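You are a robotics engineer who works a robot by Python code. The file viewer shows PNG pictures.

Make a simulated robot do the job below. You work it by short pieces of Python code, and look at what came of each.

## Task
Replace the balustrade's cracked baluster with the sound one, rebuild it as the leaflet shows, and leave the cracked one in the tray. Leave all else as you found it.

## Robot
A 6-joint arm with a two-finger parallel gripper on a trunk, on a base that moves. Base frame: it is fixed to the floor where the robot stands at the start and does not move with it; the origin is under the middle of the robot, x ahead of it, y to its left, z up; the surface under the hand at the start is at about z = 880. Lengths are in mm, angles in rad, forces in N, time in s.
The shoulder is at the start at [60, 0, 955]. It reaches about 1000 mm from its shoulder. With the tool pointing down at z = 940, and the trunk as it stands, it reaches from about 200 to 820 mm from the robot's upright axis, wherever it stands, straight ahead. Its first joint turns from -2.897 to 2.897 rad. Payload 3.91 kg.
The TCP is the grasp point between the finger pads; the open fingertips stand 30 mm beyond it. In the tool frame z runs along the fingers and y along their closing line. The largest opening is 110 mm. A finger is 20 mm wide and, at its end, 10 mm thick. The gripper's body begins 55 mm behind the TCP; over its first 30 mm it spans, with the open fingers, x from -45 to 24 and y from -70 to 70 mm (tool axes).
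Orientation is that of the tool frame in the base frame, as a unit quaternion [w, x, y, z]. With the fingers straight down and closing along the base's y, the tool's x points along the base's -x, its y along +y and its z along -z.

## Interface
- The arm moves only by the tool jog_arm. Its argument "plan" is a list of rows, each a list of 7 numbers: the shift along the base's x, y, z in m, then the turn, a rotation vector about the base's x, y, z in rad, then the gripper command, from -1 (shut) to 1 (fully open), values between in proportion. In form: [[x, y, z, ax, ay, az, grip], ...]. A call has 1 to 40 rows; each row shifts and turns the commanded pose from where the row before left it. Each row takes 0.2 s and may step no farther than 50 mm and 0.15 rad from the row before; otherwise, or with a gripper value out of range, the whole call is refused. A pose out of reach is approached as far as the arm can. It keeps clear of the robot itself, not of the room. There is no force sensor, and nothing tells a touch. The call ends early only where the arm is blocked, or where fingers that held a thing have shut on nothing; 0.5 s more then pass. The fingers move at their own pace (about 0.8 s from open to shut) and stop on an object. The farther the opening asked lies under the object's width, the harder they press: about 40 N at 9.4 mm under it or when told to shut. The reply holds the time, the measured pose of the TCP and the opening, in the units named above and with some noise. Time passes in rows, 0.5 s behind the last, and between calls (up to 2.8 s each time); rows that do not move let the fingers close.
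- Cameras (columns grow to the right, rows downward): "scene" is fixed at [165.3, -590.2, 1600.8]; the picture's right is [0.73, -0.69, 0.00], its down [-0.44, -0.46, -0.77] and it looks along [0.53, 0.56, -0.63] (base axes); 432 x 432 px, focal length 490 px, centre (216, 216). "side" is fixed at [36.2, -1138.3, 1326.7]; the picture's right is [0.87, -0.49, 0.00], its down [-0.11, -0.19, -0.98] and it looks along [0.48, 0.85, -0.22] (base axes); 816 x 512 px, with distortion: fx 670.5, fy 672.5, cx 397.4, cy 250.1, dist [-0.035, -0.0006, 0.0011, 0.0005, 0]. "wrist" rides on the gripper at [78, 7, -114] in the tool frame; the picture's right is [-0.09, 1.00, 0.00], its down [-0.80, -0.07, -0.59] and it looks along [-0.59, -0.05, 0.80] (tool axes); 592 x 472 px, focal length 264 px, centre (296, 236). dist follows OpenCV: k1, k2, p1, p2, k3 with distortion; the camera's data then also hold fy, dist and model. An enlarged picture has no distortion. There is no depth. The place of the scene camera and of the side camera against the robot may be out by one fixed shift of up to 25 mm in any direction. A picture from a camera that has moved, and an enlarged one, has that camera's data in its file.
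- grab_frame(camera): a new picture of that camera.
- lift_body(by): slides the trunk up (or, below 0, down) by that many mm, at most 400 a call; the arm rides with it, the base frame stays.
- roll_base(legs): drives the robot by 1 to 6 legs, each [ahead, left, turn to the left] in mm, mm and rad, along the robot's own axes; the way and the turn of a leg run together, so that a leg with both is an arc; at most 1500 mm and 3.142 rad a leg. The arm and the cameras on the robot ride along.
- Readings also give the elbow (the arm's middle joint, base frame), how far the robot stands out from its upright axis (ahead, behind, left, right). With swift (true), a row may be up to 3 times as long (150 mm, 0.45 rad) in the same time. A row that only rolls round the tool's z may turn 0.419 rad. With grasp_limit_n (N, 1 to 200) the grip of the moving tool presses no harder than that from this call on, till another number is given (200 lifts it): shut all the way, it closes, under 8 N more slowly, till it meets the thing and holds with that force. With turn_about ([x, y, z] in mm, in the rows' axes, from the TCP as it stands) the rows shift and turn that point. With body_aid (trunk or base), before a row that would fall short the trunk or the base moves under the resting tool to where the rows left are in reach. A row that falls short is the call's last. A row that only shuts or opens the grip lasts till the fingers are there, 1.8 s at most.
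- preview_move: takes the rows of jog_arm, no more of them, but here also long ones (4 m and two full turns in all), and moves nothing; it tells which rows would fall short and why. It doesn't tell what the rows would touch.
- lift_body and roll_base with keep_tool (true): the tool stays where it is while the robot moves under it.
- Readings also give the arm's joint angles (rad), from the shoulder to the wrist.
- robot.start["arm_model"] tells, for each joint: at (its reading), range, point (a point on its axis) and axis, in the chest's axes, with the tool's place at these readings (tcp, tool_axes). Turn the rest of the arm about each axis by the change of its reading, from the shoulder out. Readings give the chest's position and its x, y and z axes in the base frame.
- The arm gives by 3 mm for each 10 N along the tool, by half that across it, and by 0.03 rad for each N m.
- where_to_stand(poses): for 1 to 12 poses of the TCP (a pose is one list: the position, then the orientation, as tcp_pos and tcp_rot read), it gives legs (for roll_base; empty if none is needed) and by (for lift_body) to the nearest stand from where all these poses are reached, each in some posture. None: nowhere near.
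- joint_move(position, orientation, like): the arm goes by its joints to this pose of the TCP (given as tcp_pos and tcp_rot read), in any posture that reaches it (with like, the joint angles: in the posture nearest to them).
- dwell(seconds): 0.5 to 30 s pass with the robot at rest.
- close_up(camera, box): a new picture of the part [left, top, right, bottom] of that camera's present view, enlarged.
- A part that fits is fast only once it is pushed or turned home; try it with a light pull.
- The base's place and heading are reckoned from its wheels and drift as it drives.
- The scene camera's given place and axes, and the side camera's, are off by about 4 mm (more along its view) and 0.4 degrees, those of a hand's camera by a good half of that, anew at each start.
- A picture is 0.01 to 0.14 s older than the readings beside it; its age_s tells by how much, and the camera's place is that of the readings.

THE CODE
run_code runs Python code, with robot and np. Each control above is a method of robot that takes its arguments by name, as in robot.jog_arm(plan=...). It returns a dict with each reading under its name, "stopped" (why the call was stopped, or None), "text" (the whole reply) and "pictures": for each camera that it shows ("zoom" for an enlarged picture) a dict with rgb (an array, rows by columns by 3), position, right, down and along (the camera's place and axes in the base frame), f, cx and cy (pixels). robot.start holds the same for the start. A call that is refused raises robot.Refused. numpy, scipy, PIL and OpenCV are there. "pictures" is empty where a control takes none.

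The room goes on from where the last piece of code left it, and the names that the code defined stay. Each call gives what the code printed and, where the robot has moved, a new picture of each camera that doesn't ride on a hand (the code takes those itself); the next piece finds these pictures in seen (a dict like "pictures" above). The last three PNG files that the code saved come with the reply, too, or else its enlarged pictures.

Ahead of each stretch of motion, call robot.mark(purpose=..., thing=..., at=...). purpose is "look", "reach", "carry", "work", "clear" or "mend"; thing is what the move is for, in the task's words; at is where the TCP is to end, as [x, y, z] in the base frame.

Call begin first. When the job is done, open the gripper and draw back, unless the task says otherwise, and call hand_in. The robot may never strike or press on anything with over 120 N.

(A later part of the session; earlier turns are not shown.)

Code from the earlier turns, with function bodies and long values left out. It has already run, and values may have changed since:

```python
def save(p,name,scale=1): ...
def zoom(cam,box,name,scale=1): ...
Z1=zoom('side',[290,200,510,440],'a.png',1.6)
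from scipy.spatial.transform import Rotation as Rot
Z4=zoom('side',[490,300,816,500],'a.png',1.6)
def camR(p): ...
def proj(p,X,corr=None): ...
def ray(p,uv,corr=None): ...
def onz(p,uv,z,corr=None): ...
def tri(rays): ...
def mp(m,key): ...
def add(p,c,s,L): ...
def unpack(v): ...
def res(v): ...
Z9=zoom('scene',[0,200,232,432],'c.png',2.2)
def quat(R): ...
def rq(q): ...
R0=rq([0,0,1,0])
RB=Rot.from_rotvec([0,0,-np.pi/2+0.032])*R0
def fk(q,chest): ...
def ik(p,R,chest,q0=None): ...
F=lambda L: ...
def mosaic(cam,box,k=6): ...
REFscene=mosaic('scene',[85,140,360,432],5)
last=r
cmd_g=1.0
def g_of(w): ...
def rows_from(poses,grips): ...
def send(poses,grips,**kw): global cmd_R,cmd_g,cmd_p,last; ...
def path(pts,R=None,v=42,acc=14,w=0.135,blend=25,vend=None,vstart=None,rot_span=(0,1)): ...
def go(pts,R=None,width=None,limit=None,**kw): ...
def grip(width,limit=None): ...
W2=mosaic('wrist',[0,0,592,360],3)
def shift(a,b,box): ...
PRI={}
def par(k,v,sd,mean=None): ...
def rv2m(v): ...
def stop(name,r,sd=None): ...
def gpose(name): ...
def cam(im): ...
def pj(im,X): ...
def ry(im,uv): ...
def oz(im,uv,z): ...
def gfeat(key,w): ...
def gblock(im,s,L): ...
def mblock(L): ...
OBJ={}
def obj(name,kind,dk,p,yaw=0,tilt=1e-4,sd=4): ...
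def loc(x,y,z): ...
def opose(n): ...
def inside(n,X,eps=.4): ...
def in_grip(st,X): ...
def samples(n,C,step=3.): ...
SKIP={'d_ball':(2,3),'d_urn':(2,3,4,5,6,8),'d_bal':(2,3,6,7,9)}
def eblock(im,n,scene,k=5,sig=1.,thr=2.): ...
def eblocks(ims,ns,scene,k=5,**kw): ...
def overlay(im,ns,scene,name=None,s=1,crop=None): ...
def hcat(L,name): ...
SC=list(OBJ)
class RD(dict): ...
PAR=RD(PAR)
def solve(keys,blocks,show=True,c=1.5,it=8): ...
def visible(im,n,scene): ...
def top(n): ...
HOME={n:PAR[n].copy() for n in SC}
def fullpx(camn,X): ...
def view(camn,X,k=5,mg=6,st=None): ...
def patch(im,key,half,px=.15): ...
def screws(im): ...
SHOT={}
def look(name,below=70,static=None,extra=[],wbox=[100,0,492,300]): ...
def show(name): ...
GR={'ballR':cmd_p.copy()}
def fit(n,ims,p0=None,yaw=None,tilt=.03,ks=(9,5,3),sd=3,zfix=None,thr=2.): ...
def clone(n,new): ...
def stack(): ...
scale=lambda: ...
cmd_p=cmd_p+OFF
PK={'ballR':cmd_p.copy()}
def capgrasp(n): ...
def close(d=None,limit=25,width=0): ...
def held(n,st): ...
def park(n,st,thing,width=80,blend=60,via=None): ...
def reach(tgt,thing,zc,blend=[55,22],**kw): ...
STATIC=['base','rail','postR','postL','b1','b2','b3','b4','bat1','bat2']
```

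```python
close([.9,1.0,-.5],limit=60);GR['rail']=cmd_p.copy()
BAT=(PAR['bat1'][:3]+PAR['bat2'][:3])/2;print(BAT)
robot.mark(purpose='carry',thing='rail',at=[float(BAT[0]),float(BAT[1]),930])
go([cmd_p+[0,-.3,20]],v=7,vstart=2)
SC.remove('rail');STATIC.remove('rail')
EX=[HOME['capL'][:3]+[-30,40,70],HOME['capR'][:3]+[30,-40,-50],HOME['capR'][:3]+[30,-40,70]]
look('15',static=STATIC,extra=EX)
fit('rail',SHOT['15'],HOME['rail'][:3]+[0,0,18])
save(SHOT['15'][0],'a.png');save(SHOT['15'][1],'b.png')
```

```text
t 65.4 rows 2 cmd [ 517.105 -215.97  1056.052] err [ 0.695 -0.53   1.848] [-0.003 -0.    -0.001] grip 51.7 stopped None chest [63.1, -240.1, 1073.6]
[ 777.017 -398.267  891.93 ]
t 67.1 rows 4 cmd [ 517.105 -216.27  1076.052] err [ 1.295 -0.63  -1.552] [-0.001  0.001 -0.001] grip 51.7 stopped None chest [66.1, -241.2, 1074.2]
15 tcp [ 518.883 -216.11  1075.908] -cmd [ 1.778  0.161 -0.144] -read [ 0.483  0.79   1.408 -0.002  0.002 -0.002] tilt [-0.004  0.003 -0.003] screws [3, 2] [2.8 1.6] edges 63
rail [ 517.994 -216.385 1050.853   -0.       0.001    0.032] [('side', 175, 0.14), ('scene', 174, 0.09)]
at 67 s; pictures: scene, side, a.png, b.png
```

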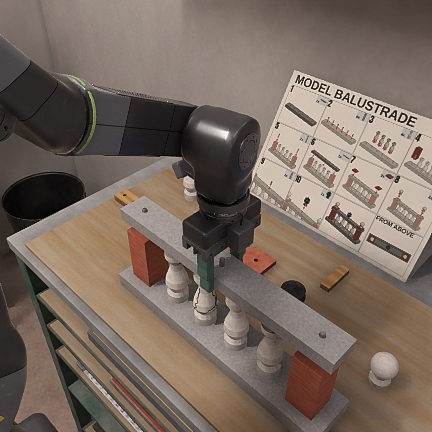

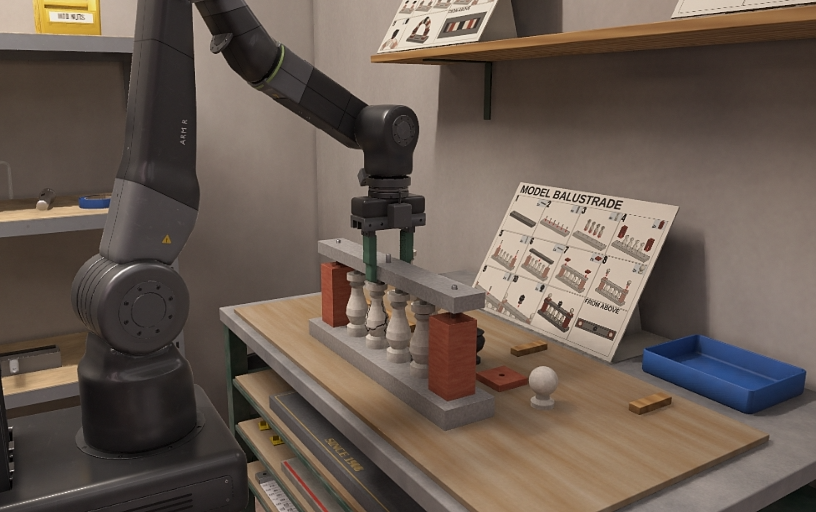

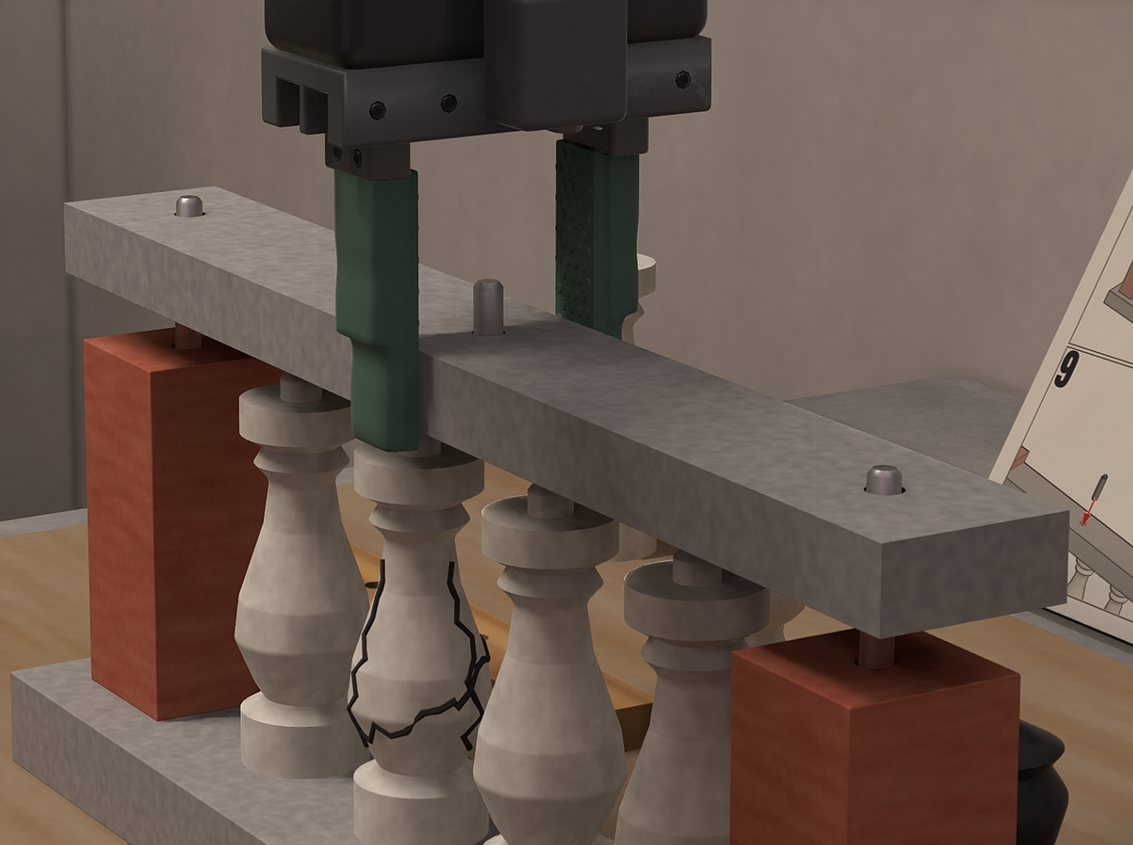

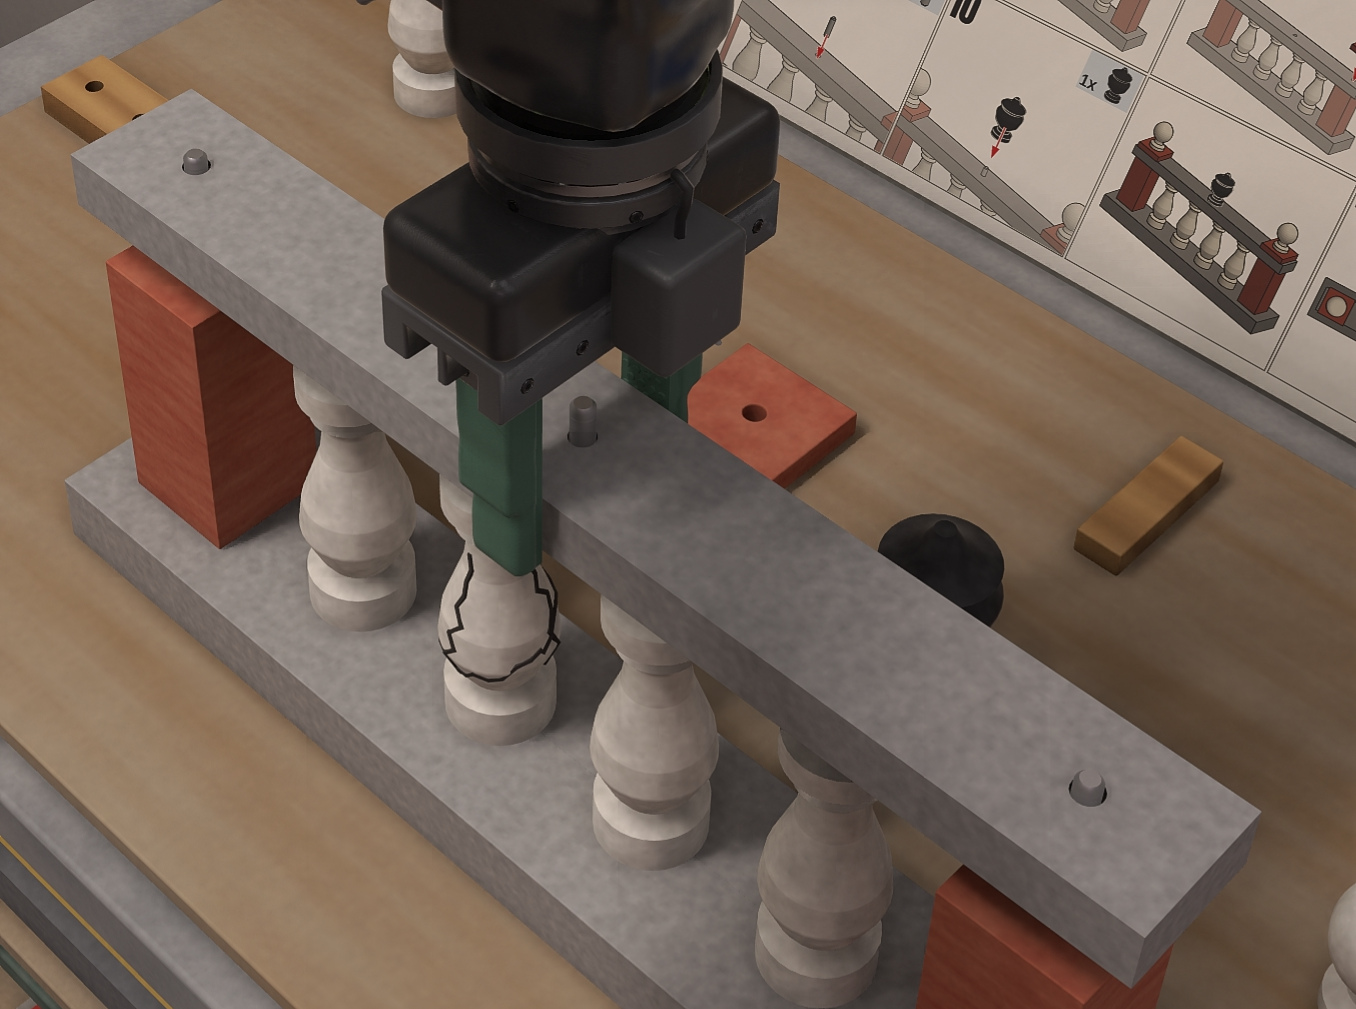

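```python
go([cmd_p+[-1.6,0,6],cmd_p+[-1.6,0,48]],v=11,vstart=3,blend=3)
look('16',static=[],extra=EX+[HOME['capL'][:3]+[-30,40,90]])
fit('rail',SHOT['16'][:2],HOME['rail'][:3]+[0,0,67])
save(SHOT['16'][0],'a.png');save(SHOT['16'][1],'b.png')
```

```text
t 68.8 rows 6 cmd [ 515.505 -216.27  1124.052] err [-1.105  0.27   0.948] [-0.003 -0.    -0.001] grip 51.7 stopped None chest [66.1, -241.2, 1074.2]
16 tcp [ 514.3   -216.315 1125.225] -cmd [-1.206 -0.045  1.173] -read [-0.1   -0.315  0.225  0.     0.001  0.   ] tilt [-0.003  0.001 -0.001] screws [3, 2] [0.8 0.1] edges 0
rail [ 514.129 -216.311 1099.753   -0.       0.001    0.032] [('side', 174, 0.26), ('scene', 173, 0.11)]
at 69 s; pictures: scene, side, a.png, b.png
```

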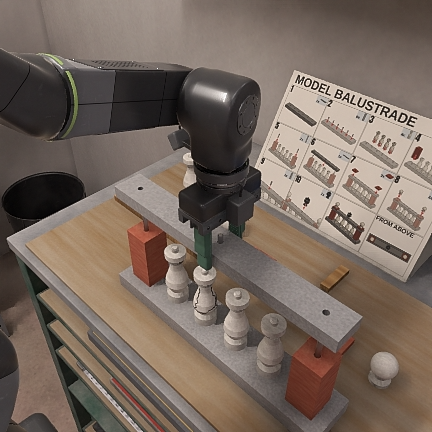

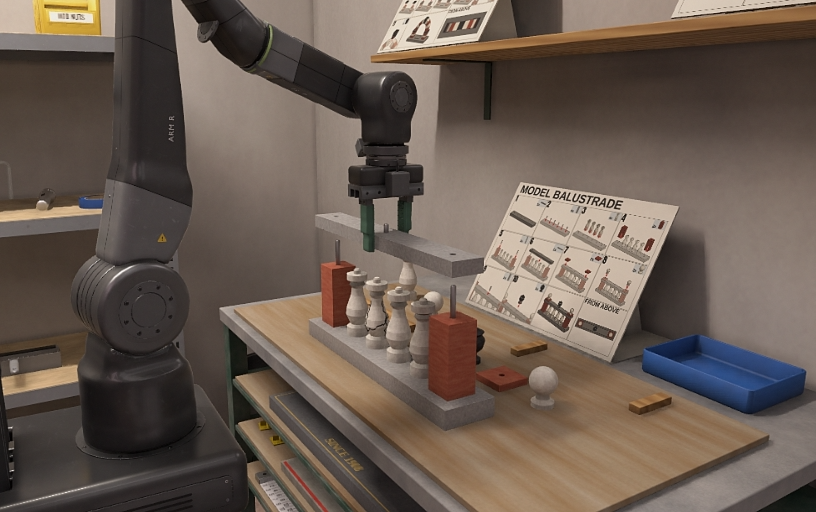

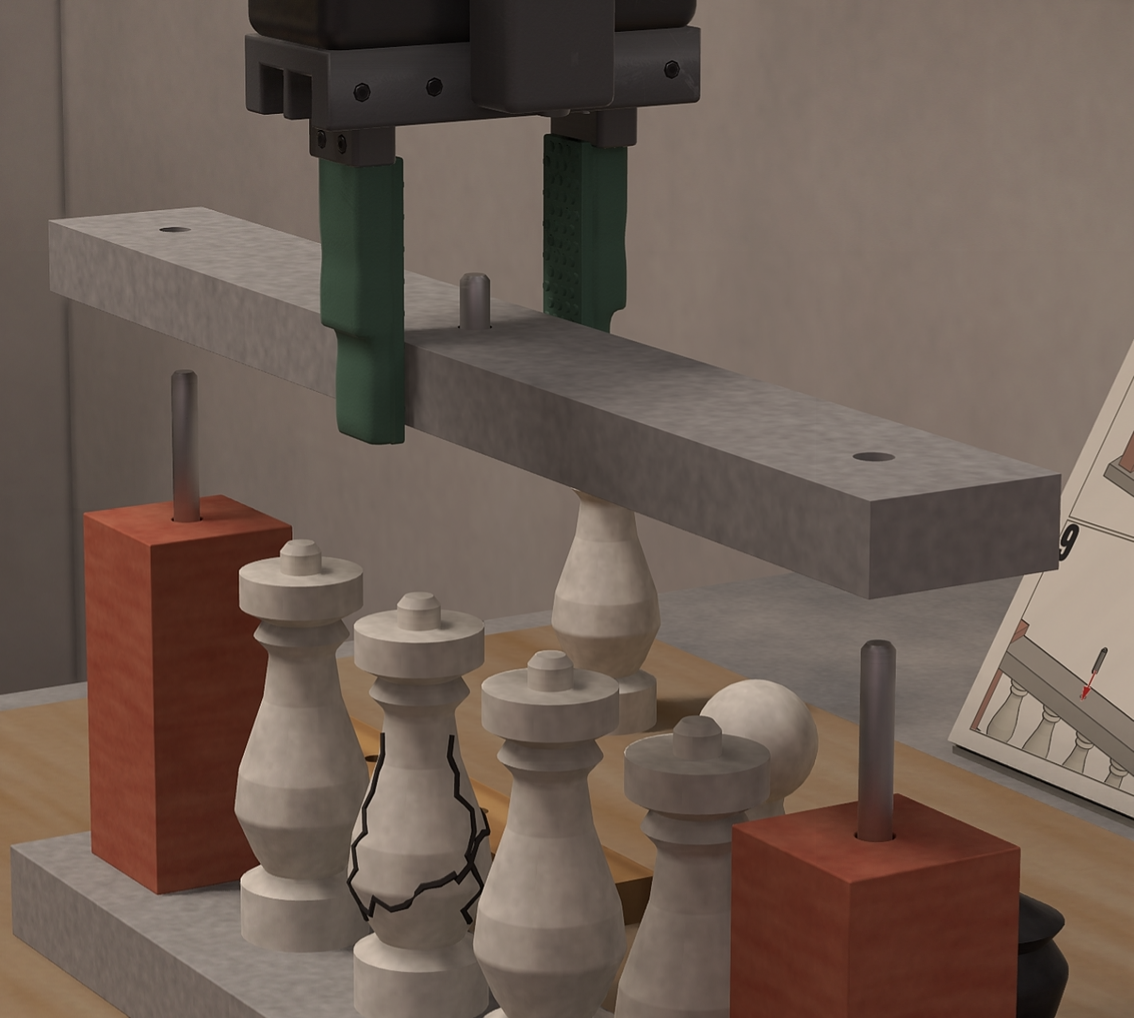

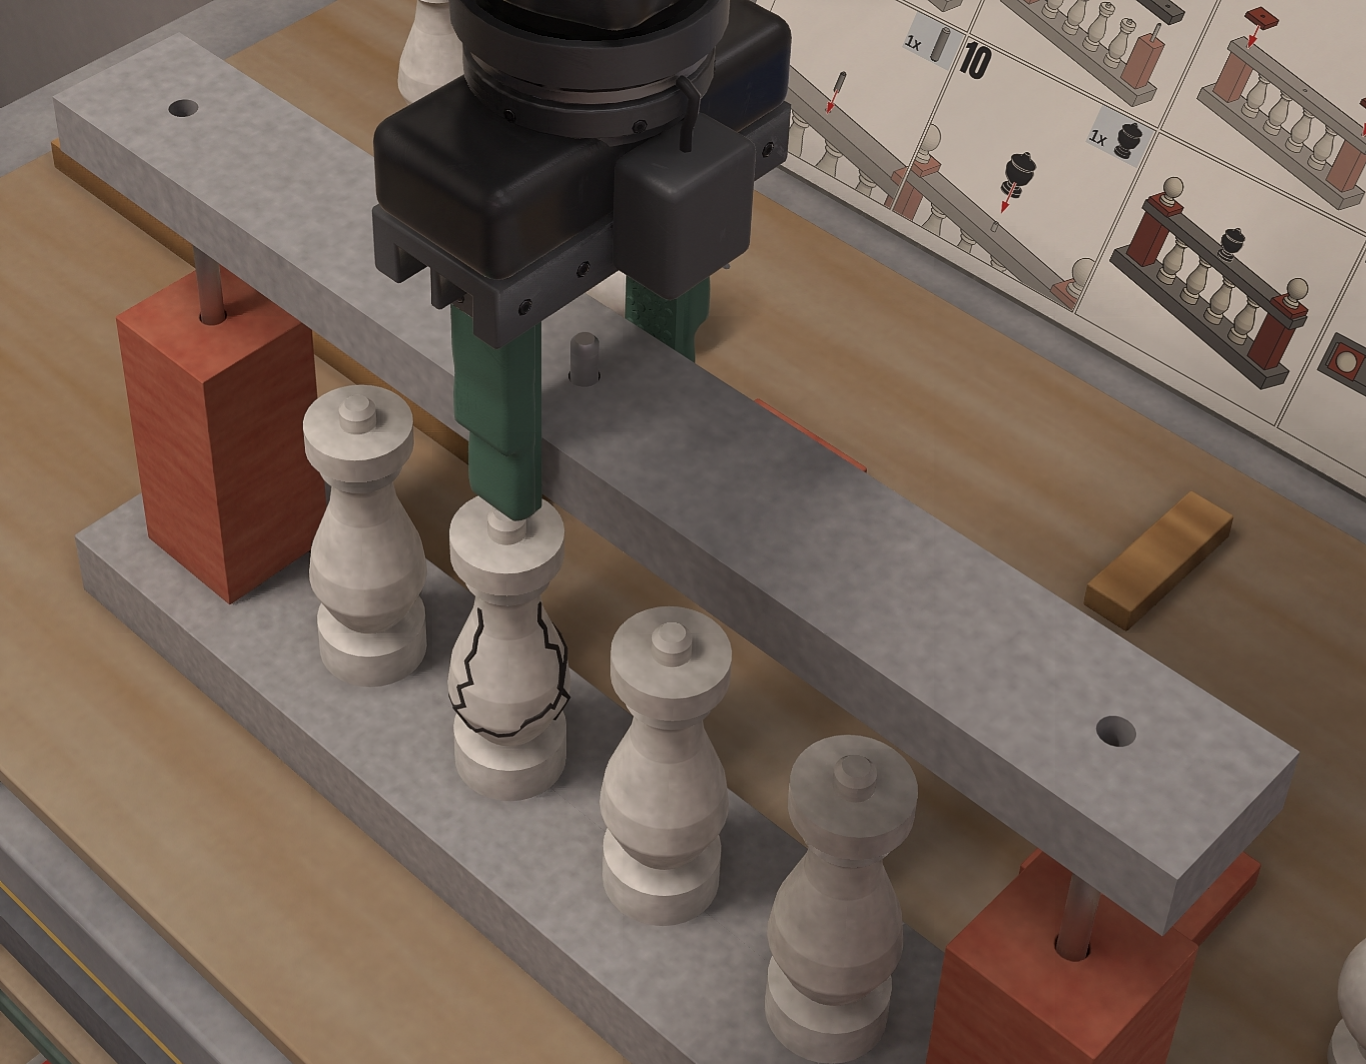

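```python
print('leaflet foot',oz(W2,(1716,207),884),oz(REFscene,(803,263),884))
go([[BAT[0],BAT[1],1126],[BAT[0],BAT[1],928.9]],blend=90,v=36,acc=9,vend=3)
look('17',static=[],below=40,extra=[BAT+[-40,220,0],BAT+[40,-220,0],BAT+[-40,-220,0]])
fit('rail',SHOT['17'][:-1],BAT+[0,0,12])
save(SHOT['17'][0],'a.png');save(SHOT['17'][-1],'b.png')
```

```text
leaflet foot [ 876.566 -363.687  884.   ] [859.757  54.968 884.   ]
t 74.0 rows 21 cmd [ 777.017 -398.267  928.9  ] err [-0.417  0.267  0.1  ] [-0.001  0.001 -0.001] grip 51.7 stopped None chest [66.4, -243.4, 1074.1]
17 tcp [ 776.455 -398.509  929.491] -cmd [-0.562 -0.242  0.591] -read [-0.145 -0.509  0.491  0.     0.     0.   ] tilt [-0.001  0.002 -0.001] screws [3, 1] [0.6 0.6] edges 0
rail [ 776.156 -398.709  904.114   -0.       0.001    0.032] [('side', 179, 0.09), ('scene', 55, 0.05)]
at 74 s; pictures: scene, side, a.png, b.png
```

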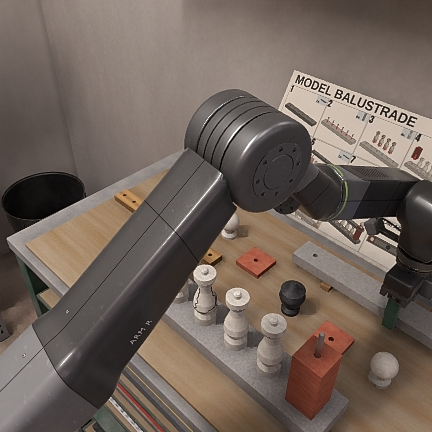

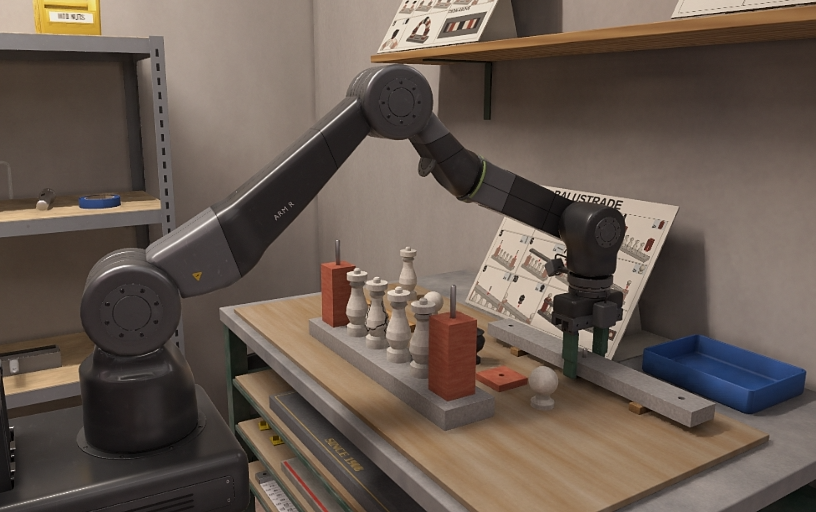

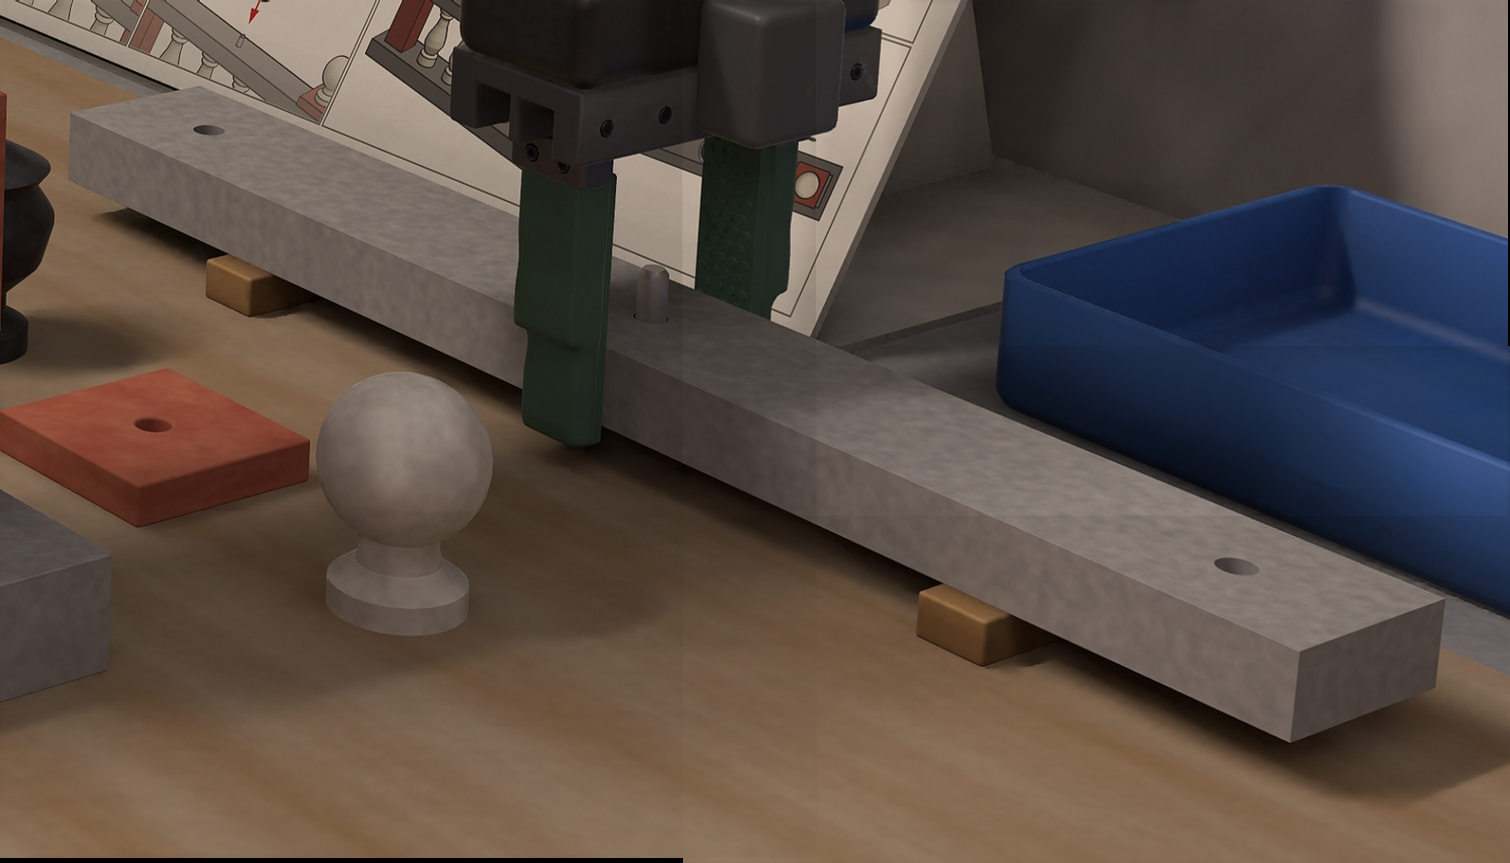

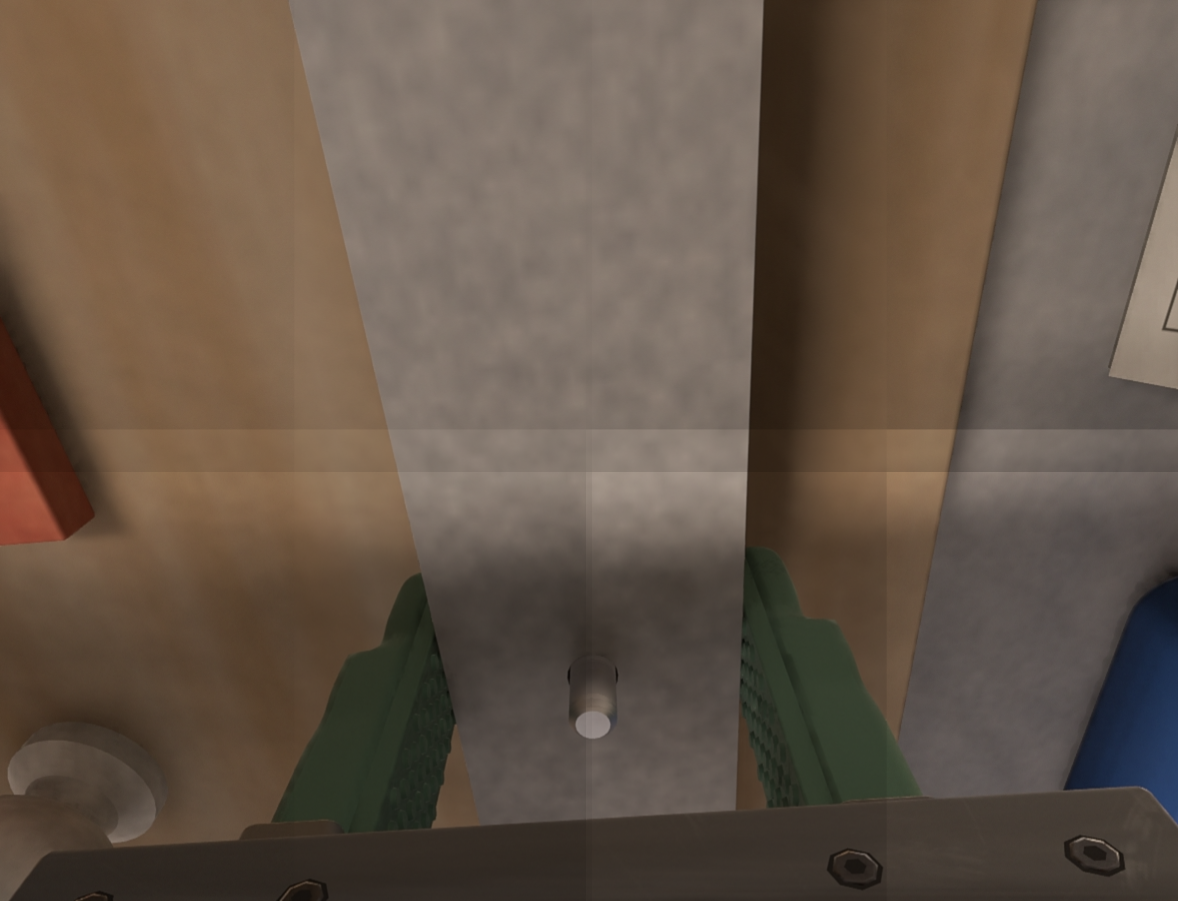

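```python
TZ=mosaic('side',[635,325,815,418],4);TZ['stop']='17';save(TZ,'a.png',1.8)
for uv in [(600,290),(1030,466),(1250,383)]: print('tray foot',oz(Z4,np.array(uv)/1.6,880))
print('rim corner',tri([ry(Z4,np.array([1037,369])/1.6),ry(W2,(1586,707))]),oz(W2,(1543,668),880))
for uv in [(606,203),(1037,369),(1259,293),(818,146)]: print('tray rim',oz(Z4,np.array(uv)/1.6,920))
print('bench',tri([ry(Z1,np.array([38,366])/1.6),ry(dict(Z9,cam='scene'),np.array([27,158])/2.2)]))
CH=np.array([65,-242,1074.5])
th=.58
RC=Rot.from_rotvec([0,0,.032])*Rot.from_rotvec([0,-th,0])*R0
RT=Rot.from_rotvec([0,0,-.28])*Rot.from_rotvec([0,-th,0])*R0
def tcp_for(foot,R,dep=10): return np.array(foot,float)+[0,0,105]-R.apply([0,0,dep])
for foot,R in [(PAR['b2'][:3],RC),(PAR['b2'][:3]+[0,0,140],RC),([960,-495,883],RT),([960,-495,945],RT),([900,-470,960],RT)]:
    print(tcp_for(foot,R),*ik(tcp_for(foot,R),R,CH))
for z in (0,80): print(ik(tcp_for(PAR['spare'][:3]+[0,0,z],RB),RB,CH))
```

```text
tray foot [ 900.767 -410.419  880.   ]
tray foot [ 906.995 -603.158  880.   ]
tray foot [1050.597 -600.971  880.   ]
rim corner (array([ 905.543, -602.628,  919.165]), [0.792618285684416, 0.7926182856844977]) [ 907.924 -602.641  880.   ]
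tray rim [ 899.426 -410.793  920.   ]
tray rim [ 901.925 -604.313  920.   ]
tray rim [1044.149 -602.875  920.   ]
tray rim [1041.178 -407.412  920.   ]
bench (array([370.144, 295.182, 879.866]), [0.2794394988628731, 0.27943949886294317])
[ 509.558 -181.754 1035.213] [-0.194  0.282  0.     2.29  -1.61   0.088  1.746] 1.794119418765656e-12
[ 509.558 -181.754 1175.213] [-0.426 -0.008  0.     1.952 -0.339  0.682  0.602] 9.041666452707487e-14
[ 954.733 -493.486  996.365] [ 0.211  1.281  0.     0.377 -0.048  0.906  0.088] 9.323248719546773e-12
[ 954.733 -493.486 1058.365] [ 0.211  1.241  0.     0.287 -0.044  1.035  0.081] 3.4208177642578943e-13
[ 894.733 -468.486 1073.365] [ 0.193  1.014  0.     0.709 -0.063  0.842  0.115] 2.879849781456676e-13
(array([-0.615,  1.134,  0.   ,  0.551,  0.   ,  1.457,  2.154]), np.float64(2.696306888343975e-13))
(array([-0.615,  1.089,  0.   ,  0.417,  0.   ,  1.636,  2.154]), np.float64(2.8785912679732977e-11))
at 74 s; pictures: a.png
```

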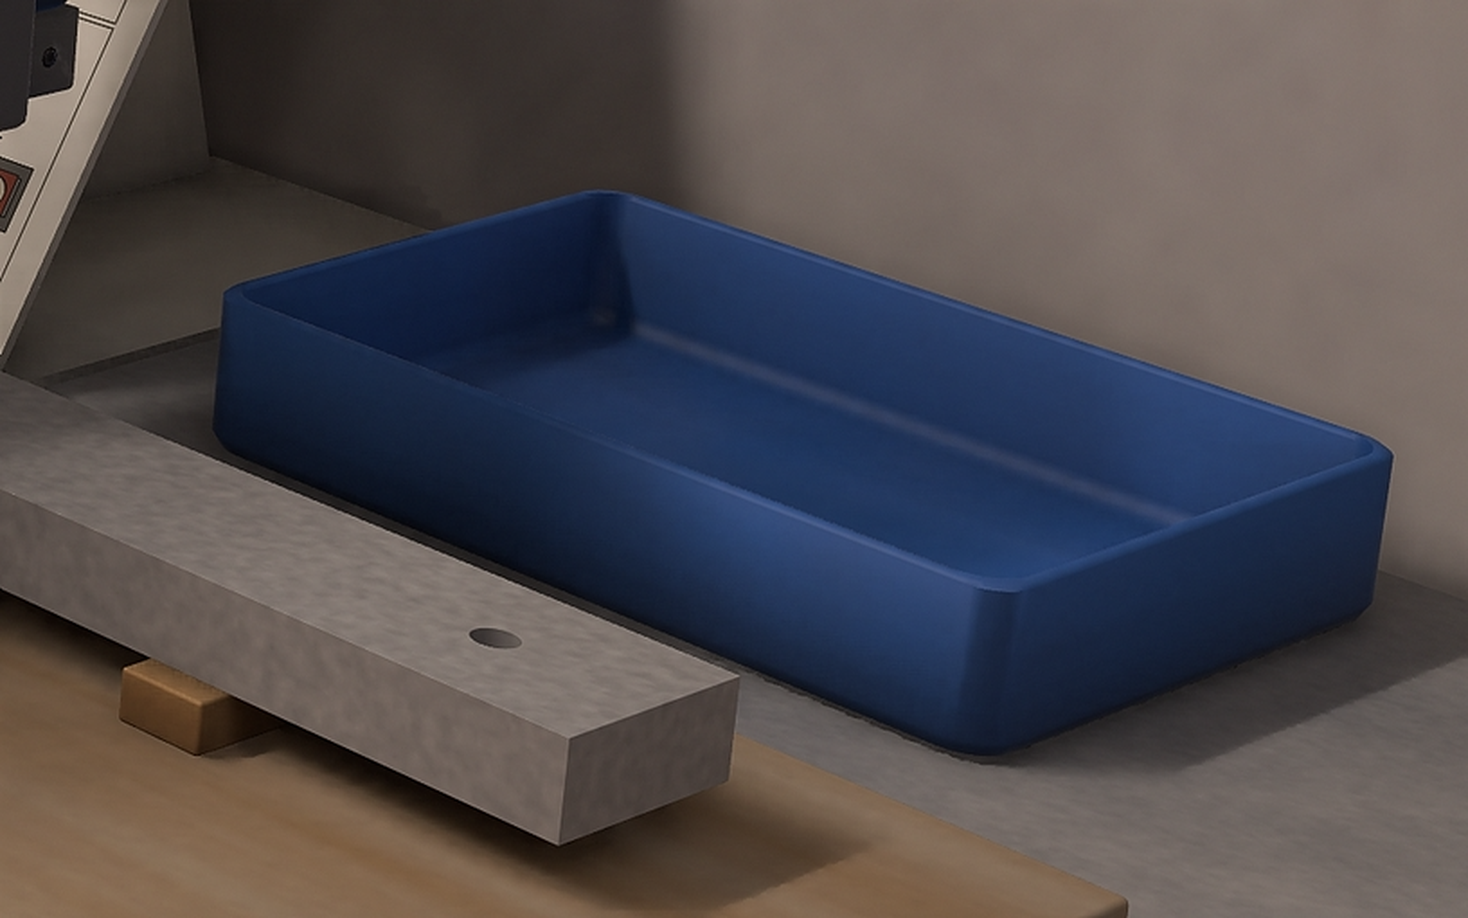

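```python
RC=Rot.from_rotvec([0,0,-1.0])*Rot.from_rotvec([0,-th,0])*R0
RT=Rot.from_rotvec([0,0,-.35])*Rot.from_rotvec([0,-th,0])*R0
for n in ['b1','b2','b3','b4','postR','postL']: fit(n,SHOT['16'][:2],HOME[n][:3],tilt=1e-4,zfix=HOME[n][2],ks=(4,3));print('   moved',PAR[n]-HOME[n])
tg=tcp_for(PAR['b2'][:3],RC)
P1=path([[cmd_p[0],cmd_p[1],1105],[tg[0],tg[1],1105],tg],RC,blend=[90,35],vend=5,rot_span=(.14,.84))
def chk(P,q=None):
    q=np.array(last['joint angles']) if q is None else q
    for p,R in P:
        q,e=ik(p,R,CH,q);print(p.round(0),q.round(2),round(e,2))
    return q
q=chk(P1)
print(robot.preview_move(plan=rows_from(P1,[cmd_g]*len(P1)))['text'])
q=chk([(tg+[0,0,z],RC) for z in (20,40,80,140)],q)
q=chk([(tcp_for([960,-495,z],RT),RT) for z in (945,883)],q)
```

```text
b1 [ 512.811 -111.542  921.812    0.       0.       0.   ] [('side', 308, 0.13), ('scene', 337, 0.12)]
   moved [ 0.051  0.063 -0.033  0.     0.     0.   ]
b2 [ 515.076 -181.503  921.786    0.       0.       0.   ] [('side', 310, 0.18), ('scene', 310, 0.15)]
   moved [ 0.04   0.076 -0.062  0.     0.     0.   ]
b3 [ 517.306 -251.489  921.814    0.       0.       0.   ] [('side', 280, 0.15), ('scene', 329, 0.16)]
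   moved [ 0.018  0.06  -0.053  0.     0.     0.   ]
b4 [ 519.565 -321.514  921.868    0.       0.       0.   ] [('side', 170, 0.17), ('scene', 311, 0.15)]
   moved [ 0.058  0.021 -0.029  0.     0.     0.   ]
postR [ 521.892 -396.514  921.836    0.       0.       0.03 ] [('side', 96, 0.47), ('scene', 84, 0.21)]
   moved [-0.069 -0.076 -0.118  0.     0.     0.003]
postL [510.356 -36.619 921.844   0.      0.      0.032] [('side', 156, 0.14), ('scene', 168, 0.1)]
   moved [-0.012  0.013 -0.055  0.     0.    -0.   ]
[ 777. -398.  937.] [0.14 1.07 0.   0.89 0.   1.18 1.4 ] 0.0
[ 777. -398.  959.] [0.14 1.04 0.   0.88 0.   1.22 1.4 ] 0.0
[ 777. -398.  993.] [0.14 1.01 0.   0.85 0.   1.28 1.4 ] 0.0
[ 776. -398. 1033.] [ 0.13  0.95  0.    0.84 -0.04  1.33  1.38] 0.0
[ 767. -390. 1071.] [ 0.1   0.88  0.    0.89 -0.1   1.33  1.37] 0.0
[ 743. -370. 1097.] [ 0.05  0.78  0.    1.01 -0.16  1.29  1.37] 0.0
[ 713. -345. 1105.] [-0.    0.69  0.    1.17 -0.23  1.21  1.41] 0.0
[ 682. -319. 1105.] [-0.07  0.61  0.    1.32 -0.3   1.12  1.47] 0.0
[ 652. -293. 1105.] [-0.15  0.53  0.    1.47 -0.38  1.06  1.54] 0.0
[ 621. -268. 1105.] [-0.23  0.47  0.    1.6  -0.47  1.02  1.63] 0.0
[ 590. -242. 1105.] [-0.32  0.41  0.    1.71 -0.56  1.    1.73] 0.0
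[ 563. -219. 1105.] [-0.41  0.36  0.    1.81 -0.63  1.    1.82] 0.0
[ 539. -199. 1105.] [-0.5   0.33  0.    1.88 -0.69  1.01  1.91] 0.0
[ 520. -183. 1097.] [-0.57  0.32  0.    1.92 -0.7   1.02  1.98] 0.0
[ 513. -177. 1077.] [-0.59  0.35  0.    1.96 -0.72  0.98  2.04] 0.0
[ 512. -177. 1060.] [-0.59  0.38  0.    1.99 -0.75  0.94  2.09] 0.0
[ 512. -177. 1047.] [-0.58  0.41  0.    2.01 -0.77  0.9   2.13] 0.0
[ 512. -177. 1039.] [-0.58  0.42  0.    2.02 -0.79  0.88  2.15] 0.0
[ 512. -177. 1035.] [-0.58  0.43  0.    2.02 -0.8   0.87  2.16] 0.0
every row is in reach
[ 512. -177. 1055.] [-0.58  0.39  0.    1.99 -0.76  0.92  2.1 ] 0.0
[ 512. -177. 1075.] [-0.59  0.35  0.    1.97 -0.72  0.98  2.05] 0.0
[ 512. -177. 1115.] [-0.59  0.28  0.    1.9  -0.67  1.08  1.96] 0.0
[ 512. -177. 1175.] [-0.6   0.2   0.    1.79 -0.62  1.23  1.84] 0.0
[ 955. -493. 1058.] [ 0.2   1.24  0.    0.29 -0.1   1.04  0.17] 0.0
[ 955. -493.  996.] [ 0.2   1.28  0.    0.38 -0.1   0.9   0.19] 0.0
at 74 s; pictures: scene, side
```

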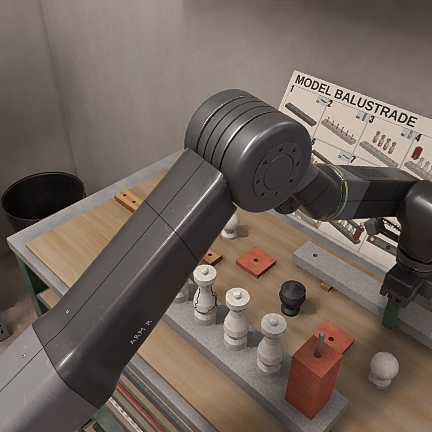

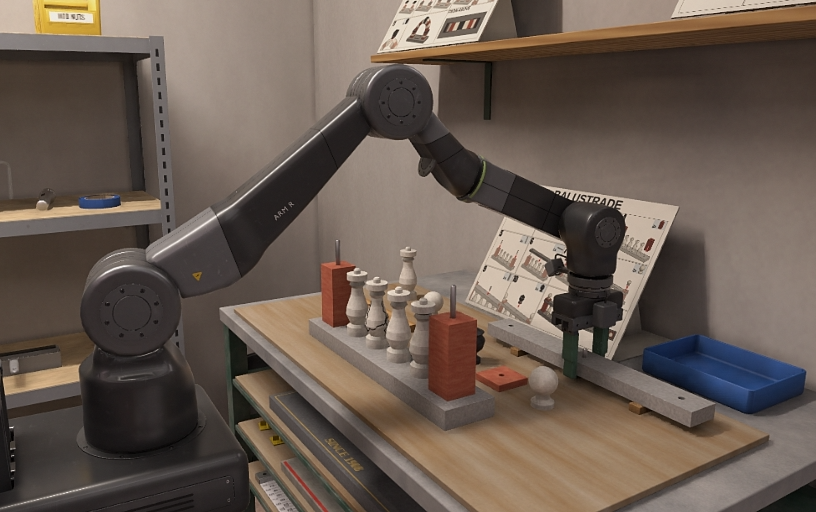

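```python
par('d_pinF',[4,0,4,44,2.77,45.9],.01);SKIP['d_pinF']=(0,1)
for k in 'RL':
    obj('pin'+k,'lathe','d_pinF',np.r_[HOME['post'+k][:2],1032.]);fit('pin'+k,SHOT['16'][:2],tilt=.03,zfix=1032.,sd=1);SC.append('pin'+k)
def cloud(n):
    p,R=opose(n);d=PAR[OBJ[n]['d']];k=OBJ[n]['kind']
    if k=='box':
        g=np.stack(np.meshgrid(np.linspace(-d[0],d[0],9),np.linspace(-d[1],d[1],int(d[1]/3)+2),np.linspace(0,d[2],int(d[2]/8)+2)),-1).reshape(-1,3)
    else:
        pr=(d[:-2] if k=='ball' else d).reshape(-1,2)
        if k=='ball': pr=np.r_[pr,[[d[-2]*np.cos(a),d[-1]+d[-2]*np.sin(a)] for a in np.linspace(-1,1.57,8)]]
        pr=np.concatenate([pr[:-1]*(1-t)+pr[1:]*t for t in (0,.33,.66,1)])
        g=np.array([[r*np.cos(a),r*np.sin(a),z] for r,z in pr for a in np.linspace(0,6.28,20)])
    return p+g@R.T
def clearance(P,w,skip=()):
    h=w/2;BX={'finger':[((-11,s*h,-55),(11,s*(h+10),30)) for s in (-1,1)]+[((-12,s*h,-55),(12,s*(h+16),3)) for s in (-1,1)],
      'body':[((-24,-55,-100),(24,55,-55)),((-45,-18,-98),(0,18,-57)),((-50,-50,-260),(50,50,-125)),((-38,-38,-125),(38,38,-100))],'camera':[((30,-8,-140),(70,20,-112)),((62,-14,-152),(112,28,-100))]}
    out={}
    for n in SC:
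        if n in skip: continue
        X=cloud(n)
        for i,(p,R) in enumerate(P):
            L=R.inv().apply(X-p)
            for k,bs in BX.items():
                for a,b in bs:
                    lo,hi=np.minimum(a,b),np.maximum(a,b);d=np.linalg.norm(np.maximum(0,np.maximum(lo-L,L-hi)),axis=1).min()
                    if d<out.get((n,k),(35,))[0]: out[(n,k)]=(round(float(d),1),i)
    print(out);return min([v[0] for v in out.values()]+[99])
SC.append('rail');PK['rail']=cmd_p.copy()
c=clearance(P1[2:],64)
if c>8:
    robot.mark(purpose='clear',thing='rail',at=(cmd_p+[0,0,60]).tolist());grip(72)
    robot.mark(purpose='reach',thing='cracked baluster',at=tg.tolist())
    send(P1,[cmd_g]*5+[g_of(62)]*(len(P1)-5))
    look('18',static=STATIC,below=120);show('18')
    p,R=gpose('18');print('disc in tool',(PAR['b2'][:3]+[0,0,105]-p)@R)
```

```text
pinR [ 521.884 -396.483 1031.912   -0.008    0.006    0.   ] [('side', 75, 0.12), ('scene', 40, 0.14)]
pinL [ 510.081  -37.159 1031.888   -0.03     0.013    0.   ] [('side', 78, 0.17), ('scene', 65, 0.5)]
{('b1', 'finger'): (20.5, 16), ('b1', 'body'): (27.5, 16), ('b2', 'finger'): (14.1, 16), ('b3', 'finger'): (22.2, 14)}
t 74.7 rows 1 cmd [ 777.017 -398.267  928.9  ] err [ 1.383 -0.933  1.1  ] [-0.003 -0.    -0.001] grip 72.1 stopped None chest [66.3, -243.7, 1073.2]
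t 79.5 rows 19 cmd [ 512.115 -176.892 1035.151] err [ 0.585 -1.708  0.649] [0.001 0.002 0.003] grip 62.0 stopped None chest [64.8, -241.9, 1075.0]
18 tcp [ 511.828 -176.859 1035.844] -cmd [-0.287  0.033  0.693] -read [-0.872  1.741  0.044 -0.002 -0.001  0.   ] tilt [-0.001  0.002  0.003] screws [2, 2] [0.4 0.9] edges 892
disc in tool [ 0.229  0.224 10.68 ]
at 79 s; pictures: scene, side, a.png, b.png
```

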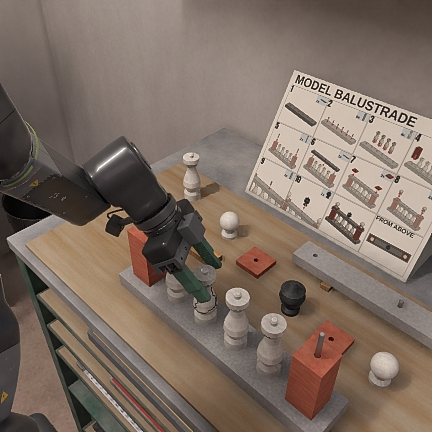

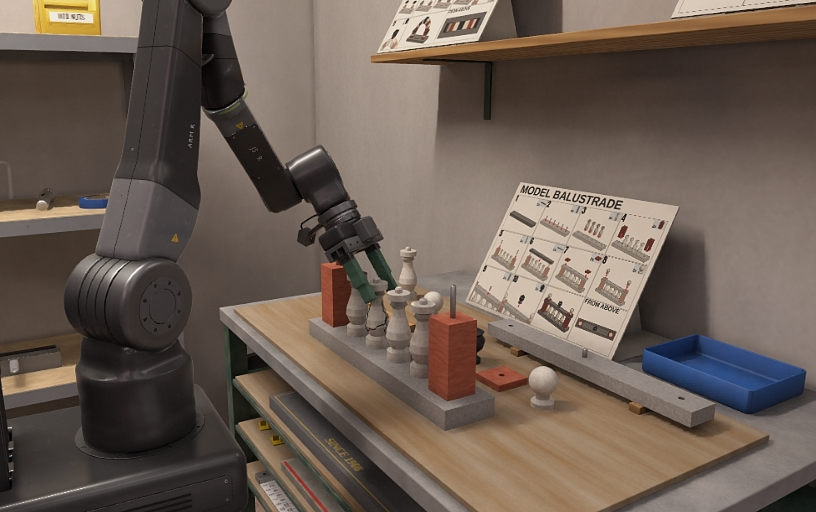

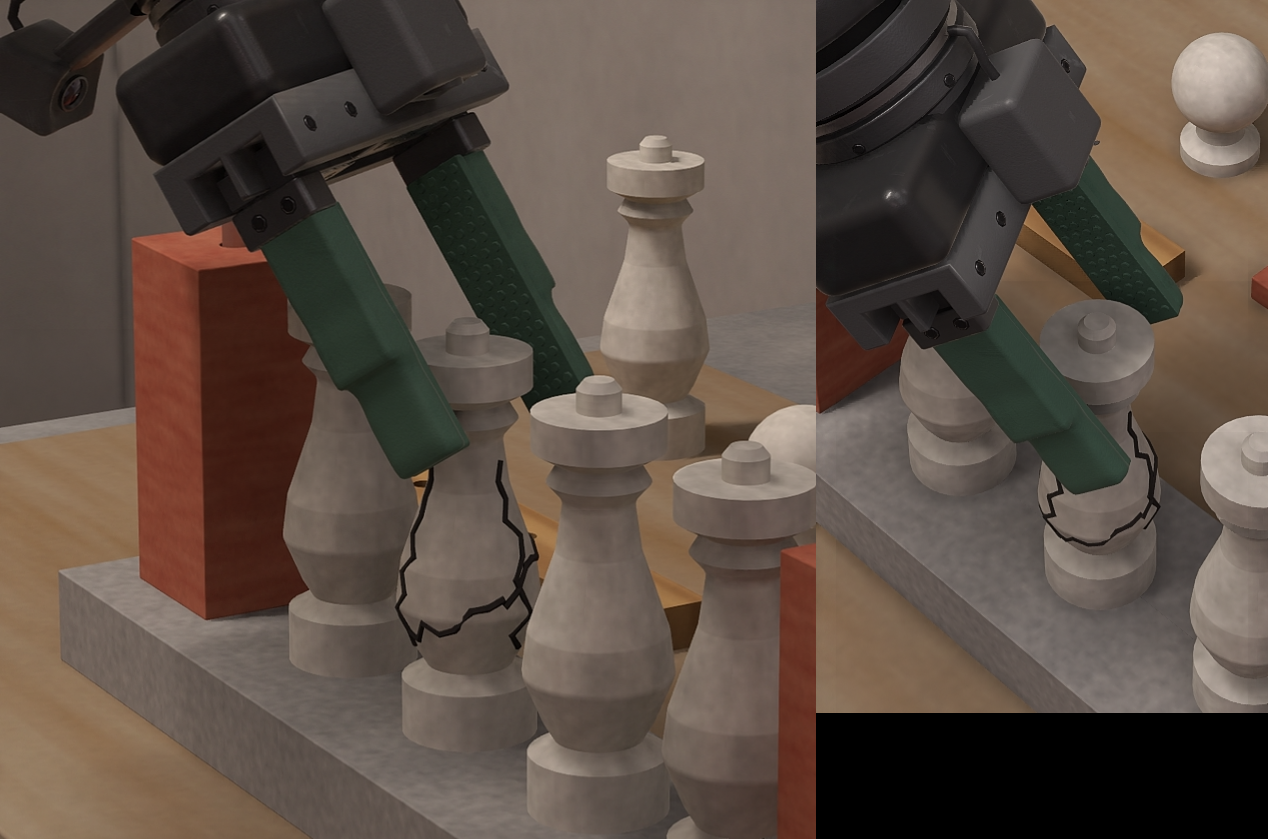

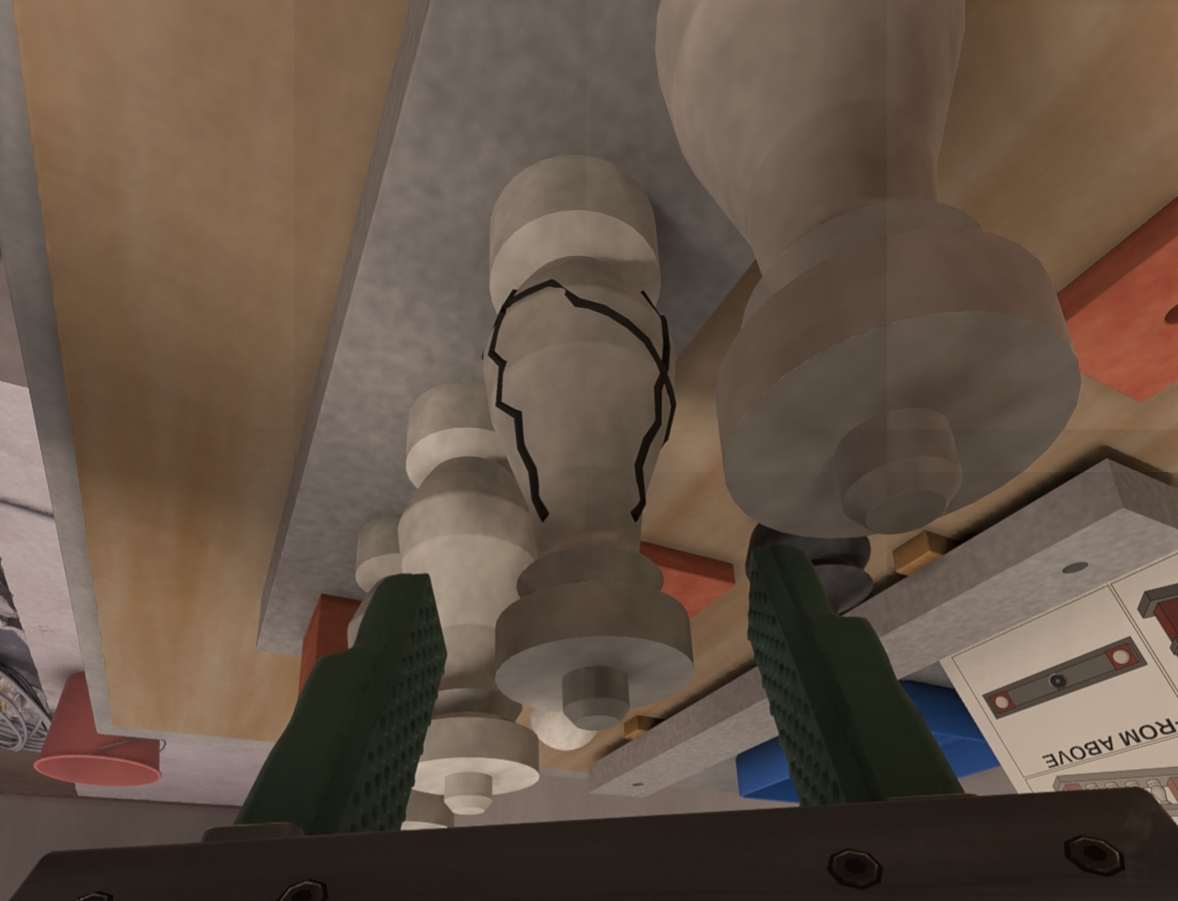

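```python
close(limit=35)
tt=tcp_for([960,-500,884],RT)
robot.mark(purpose='carry',thing='cracked baluster',at=tt.tolist())
go([cmd_p+[0,0,45]],v=14,vstart=3)
SC.remove('b2');STATIC.remove('b2')
look('19',static=STATIC,below=165);show('19')
fit('b2',SHOT['19'],HOME['b2'][:3]+[0,0,45])
par('d_pinB',[4,0,4,12,2.77,14],[.1,.01,.1,3,.1,3]);SKIP['d_pinB']=(0,1)
obj('pinB','lathe','d_pinB',HOME['b2'][:3],tilt=.02);PRI['pinB'][1][2]=.1
for k in (9,5,3): solve(['pinB','d_pinB'],eblocks(SHOT['19'],['pinB'],SC+['b2'],k),show=k==3)
```

```text
t 81.0 rows 1 cmd [ 512.115 -176.892 1035.151] err [ 0.885 -2.008  0.349] [-0.001  0.005  0.004] grip 35.2 stopped None chest [64.9, -241.8, 1075.0]
t 82.7 rows 6 cmd [ 512.115 -176.892 1080.151] err [0.385 0.092 1.949] [-0.001  0.005  0.004] grip 35.1 stopped None chest [64.8, -241.9, 1075.0]
19 tcp [ 512.554 -176.552 1081.968] -cmd [0.439 0.34  1.817] -read [ 0.054  0.248 -0.132 -0.002 -0.001 -0.001] tilt [-0.002  0.005  0.003] screws [2, 2] [0.6 0.2] edges 647
b2 [ 515.209 -181.124  968.324    0.       0.003    0.   ] [('side', 266, 0.31), ('scene', 247, 0.21), ('wrist', 287, 0.29)]
median res 0.29 104
pinB [ 515.008 -181.575  921.849   -0.001   -0.004    0.   ] +- [0.08 0.12 0.1 ]
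d_pinB [ 4.005  0.     3.988 12.114  2.835 13.927] +- [0.06 0.01 0.06]
at 83 s; pictures: scene, side, a.png, b.png
```

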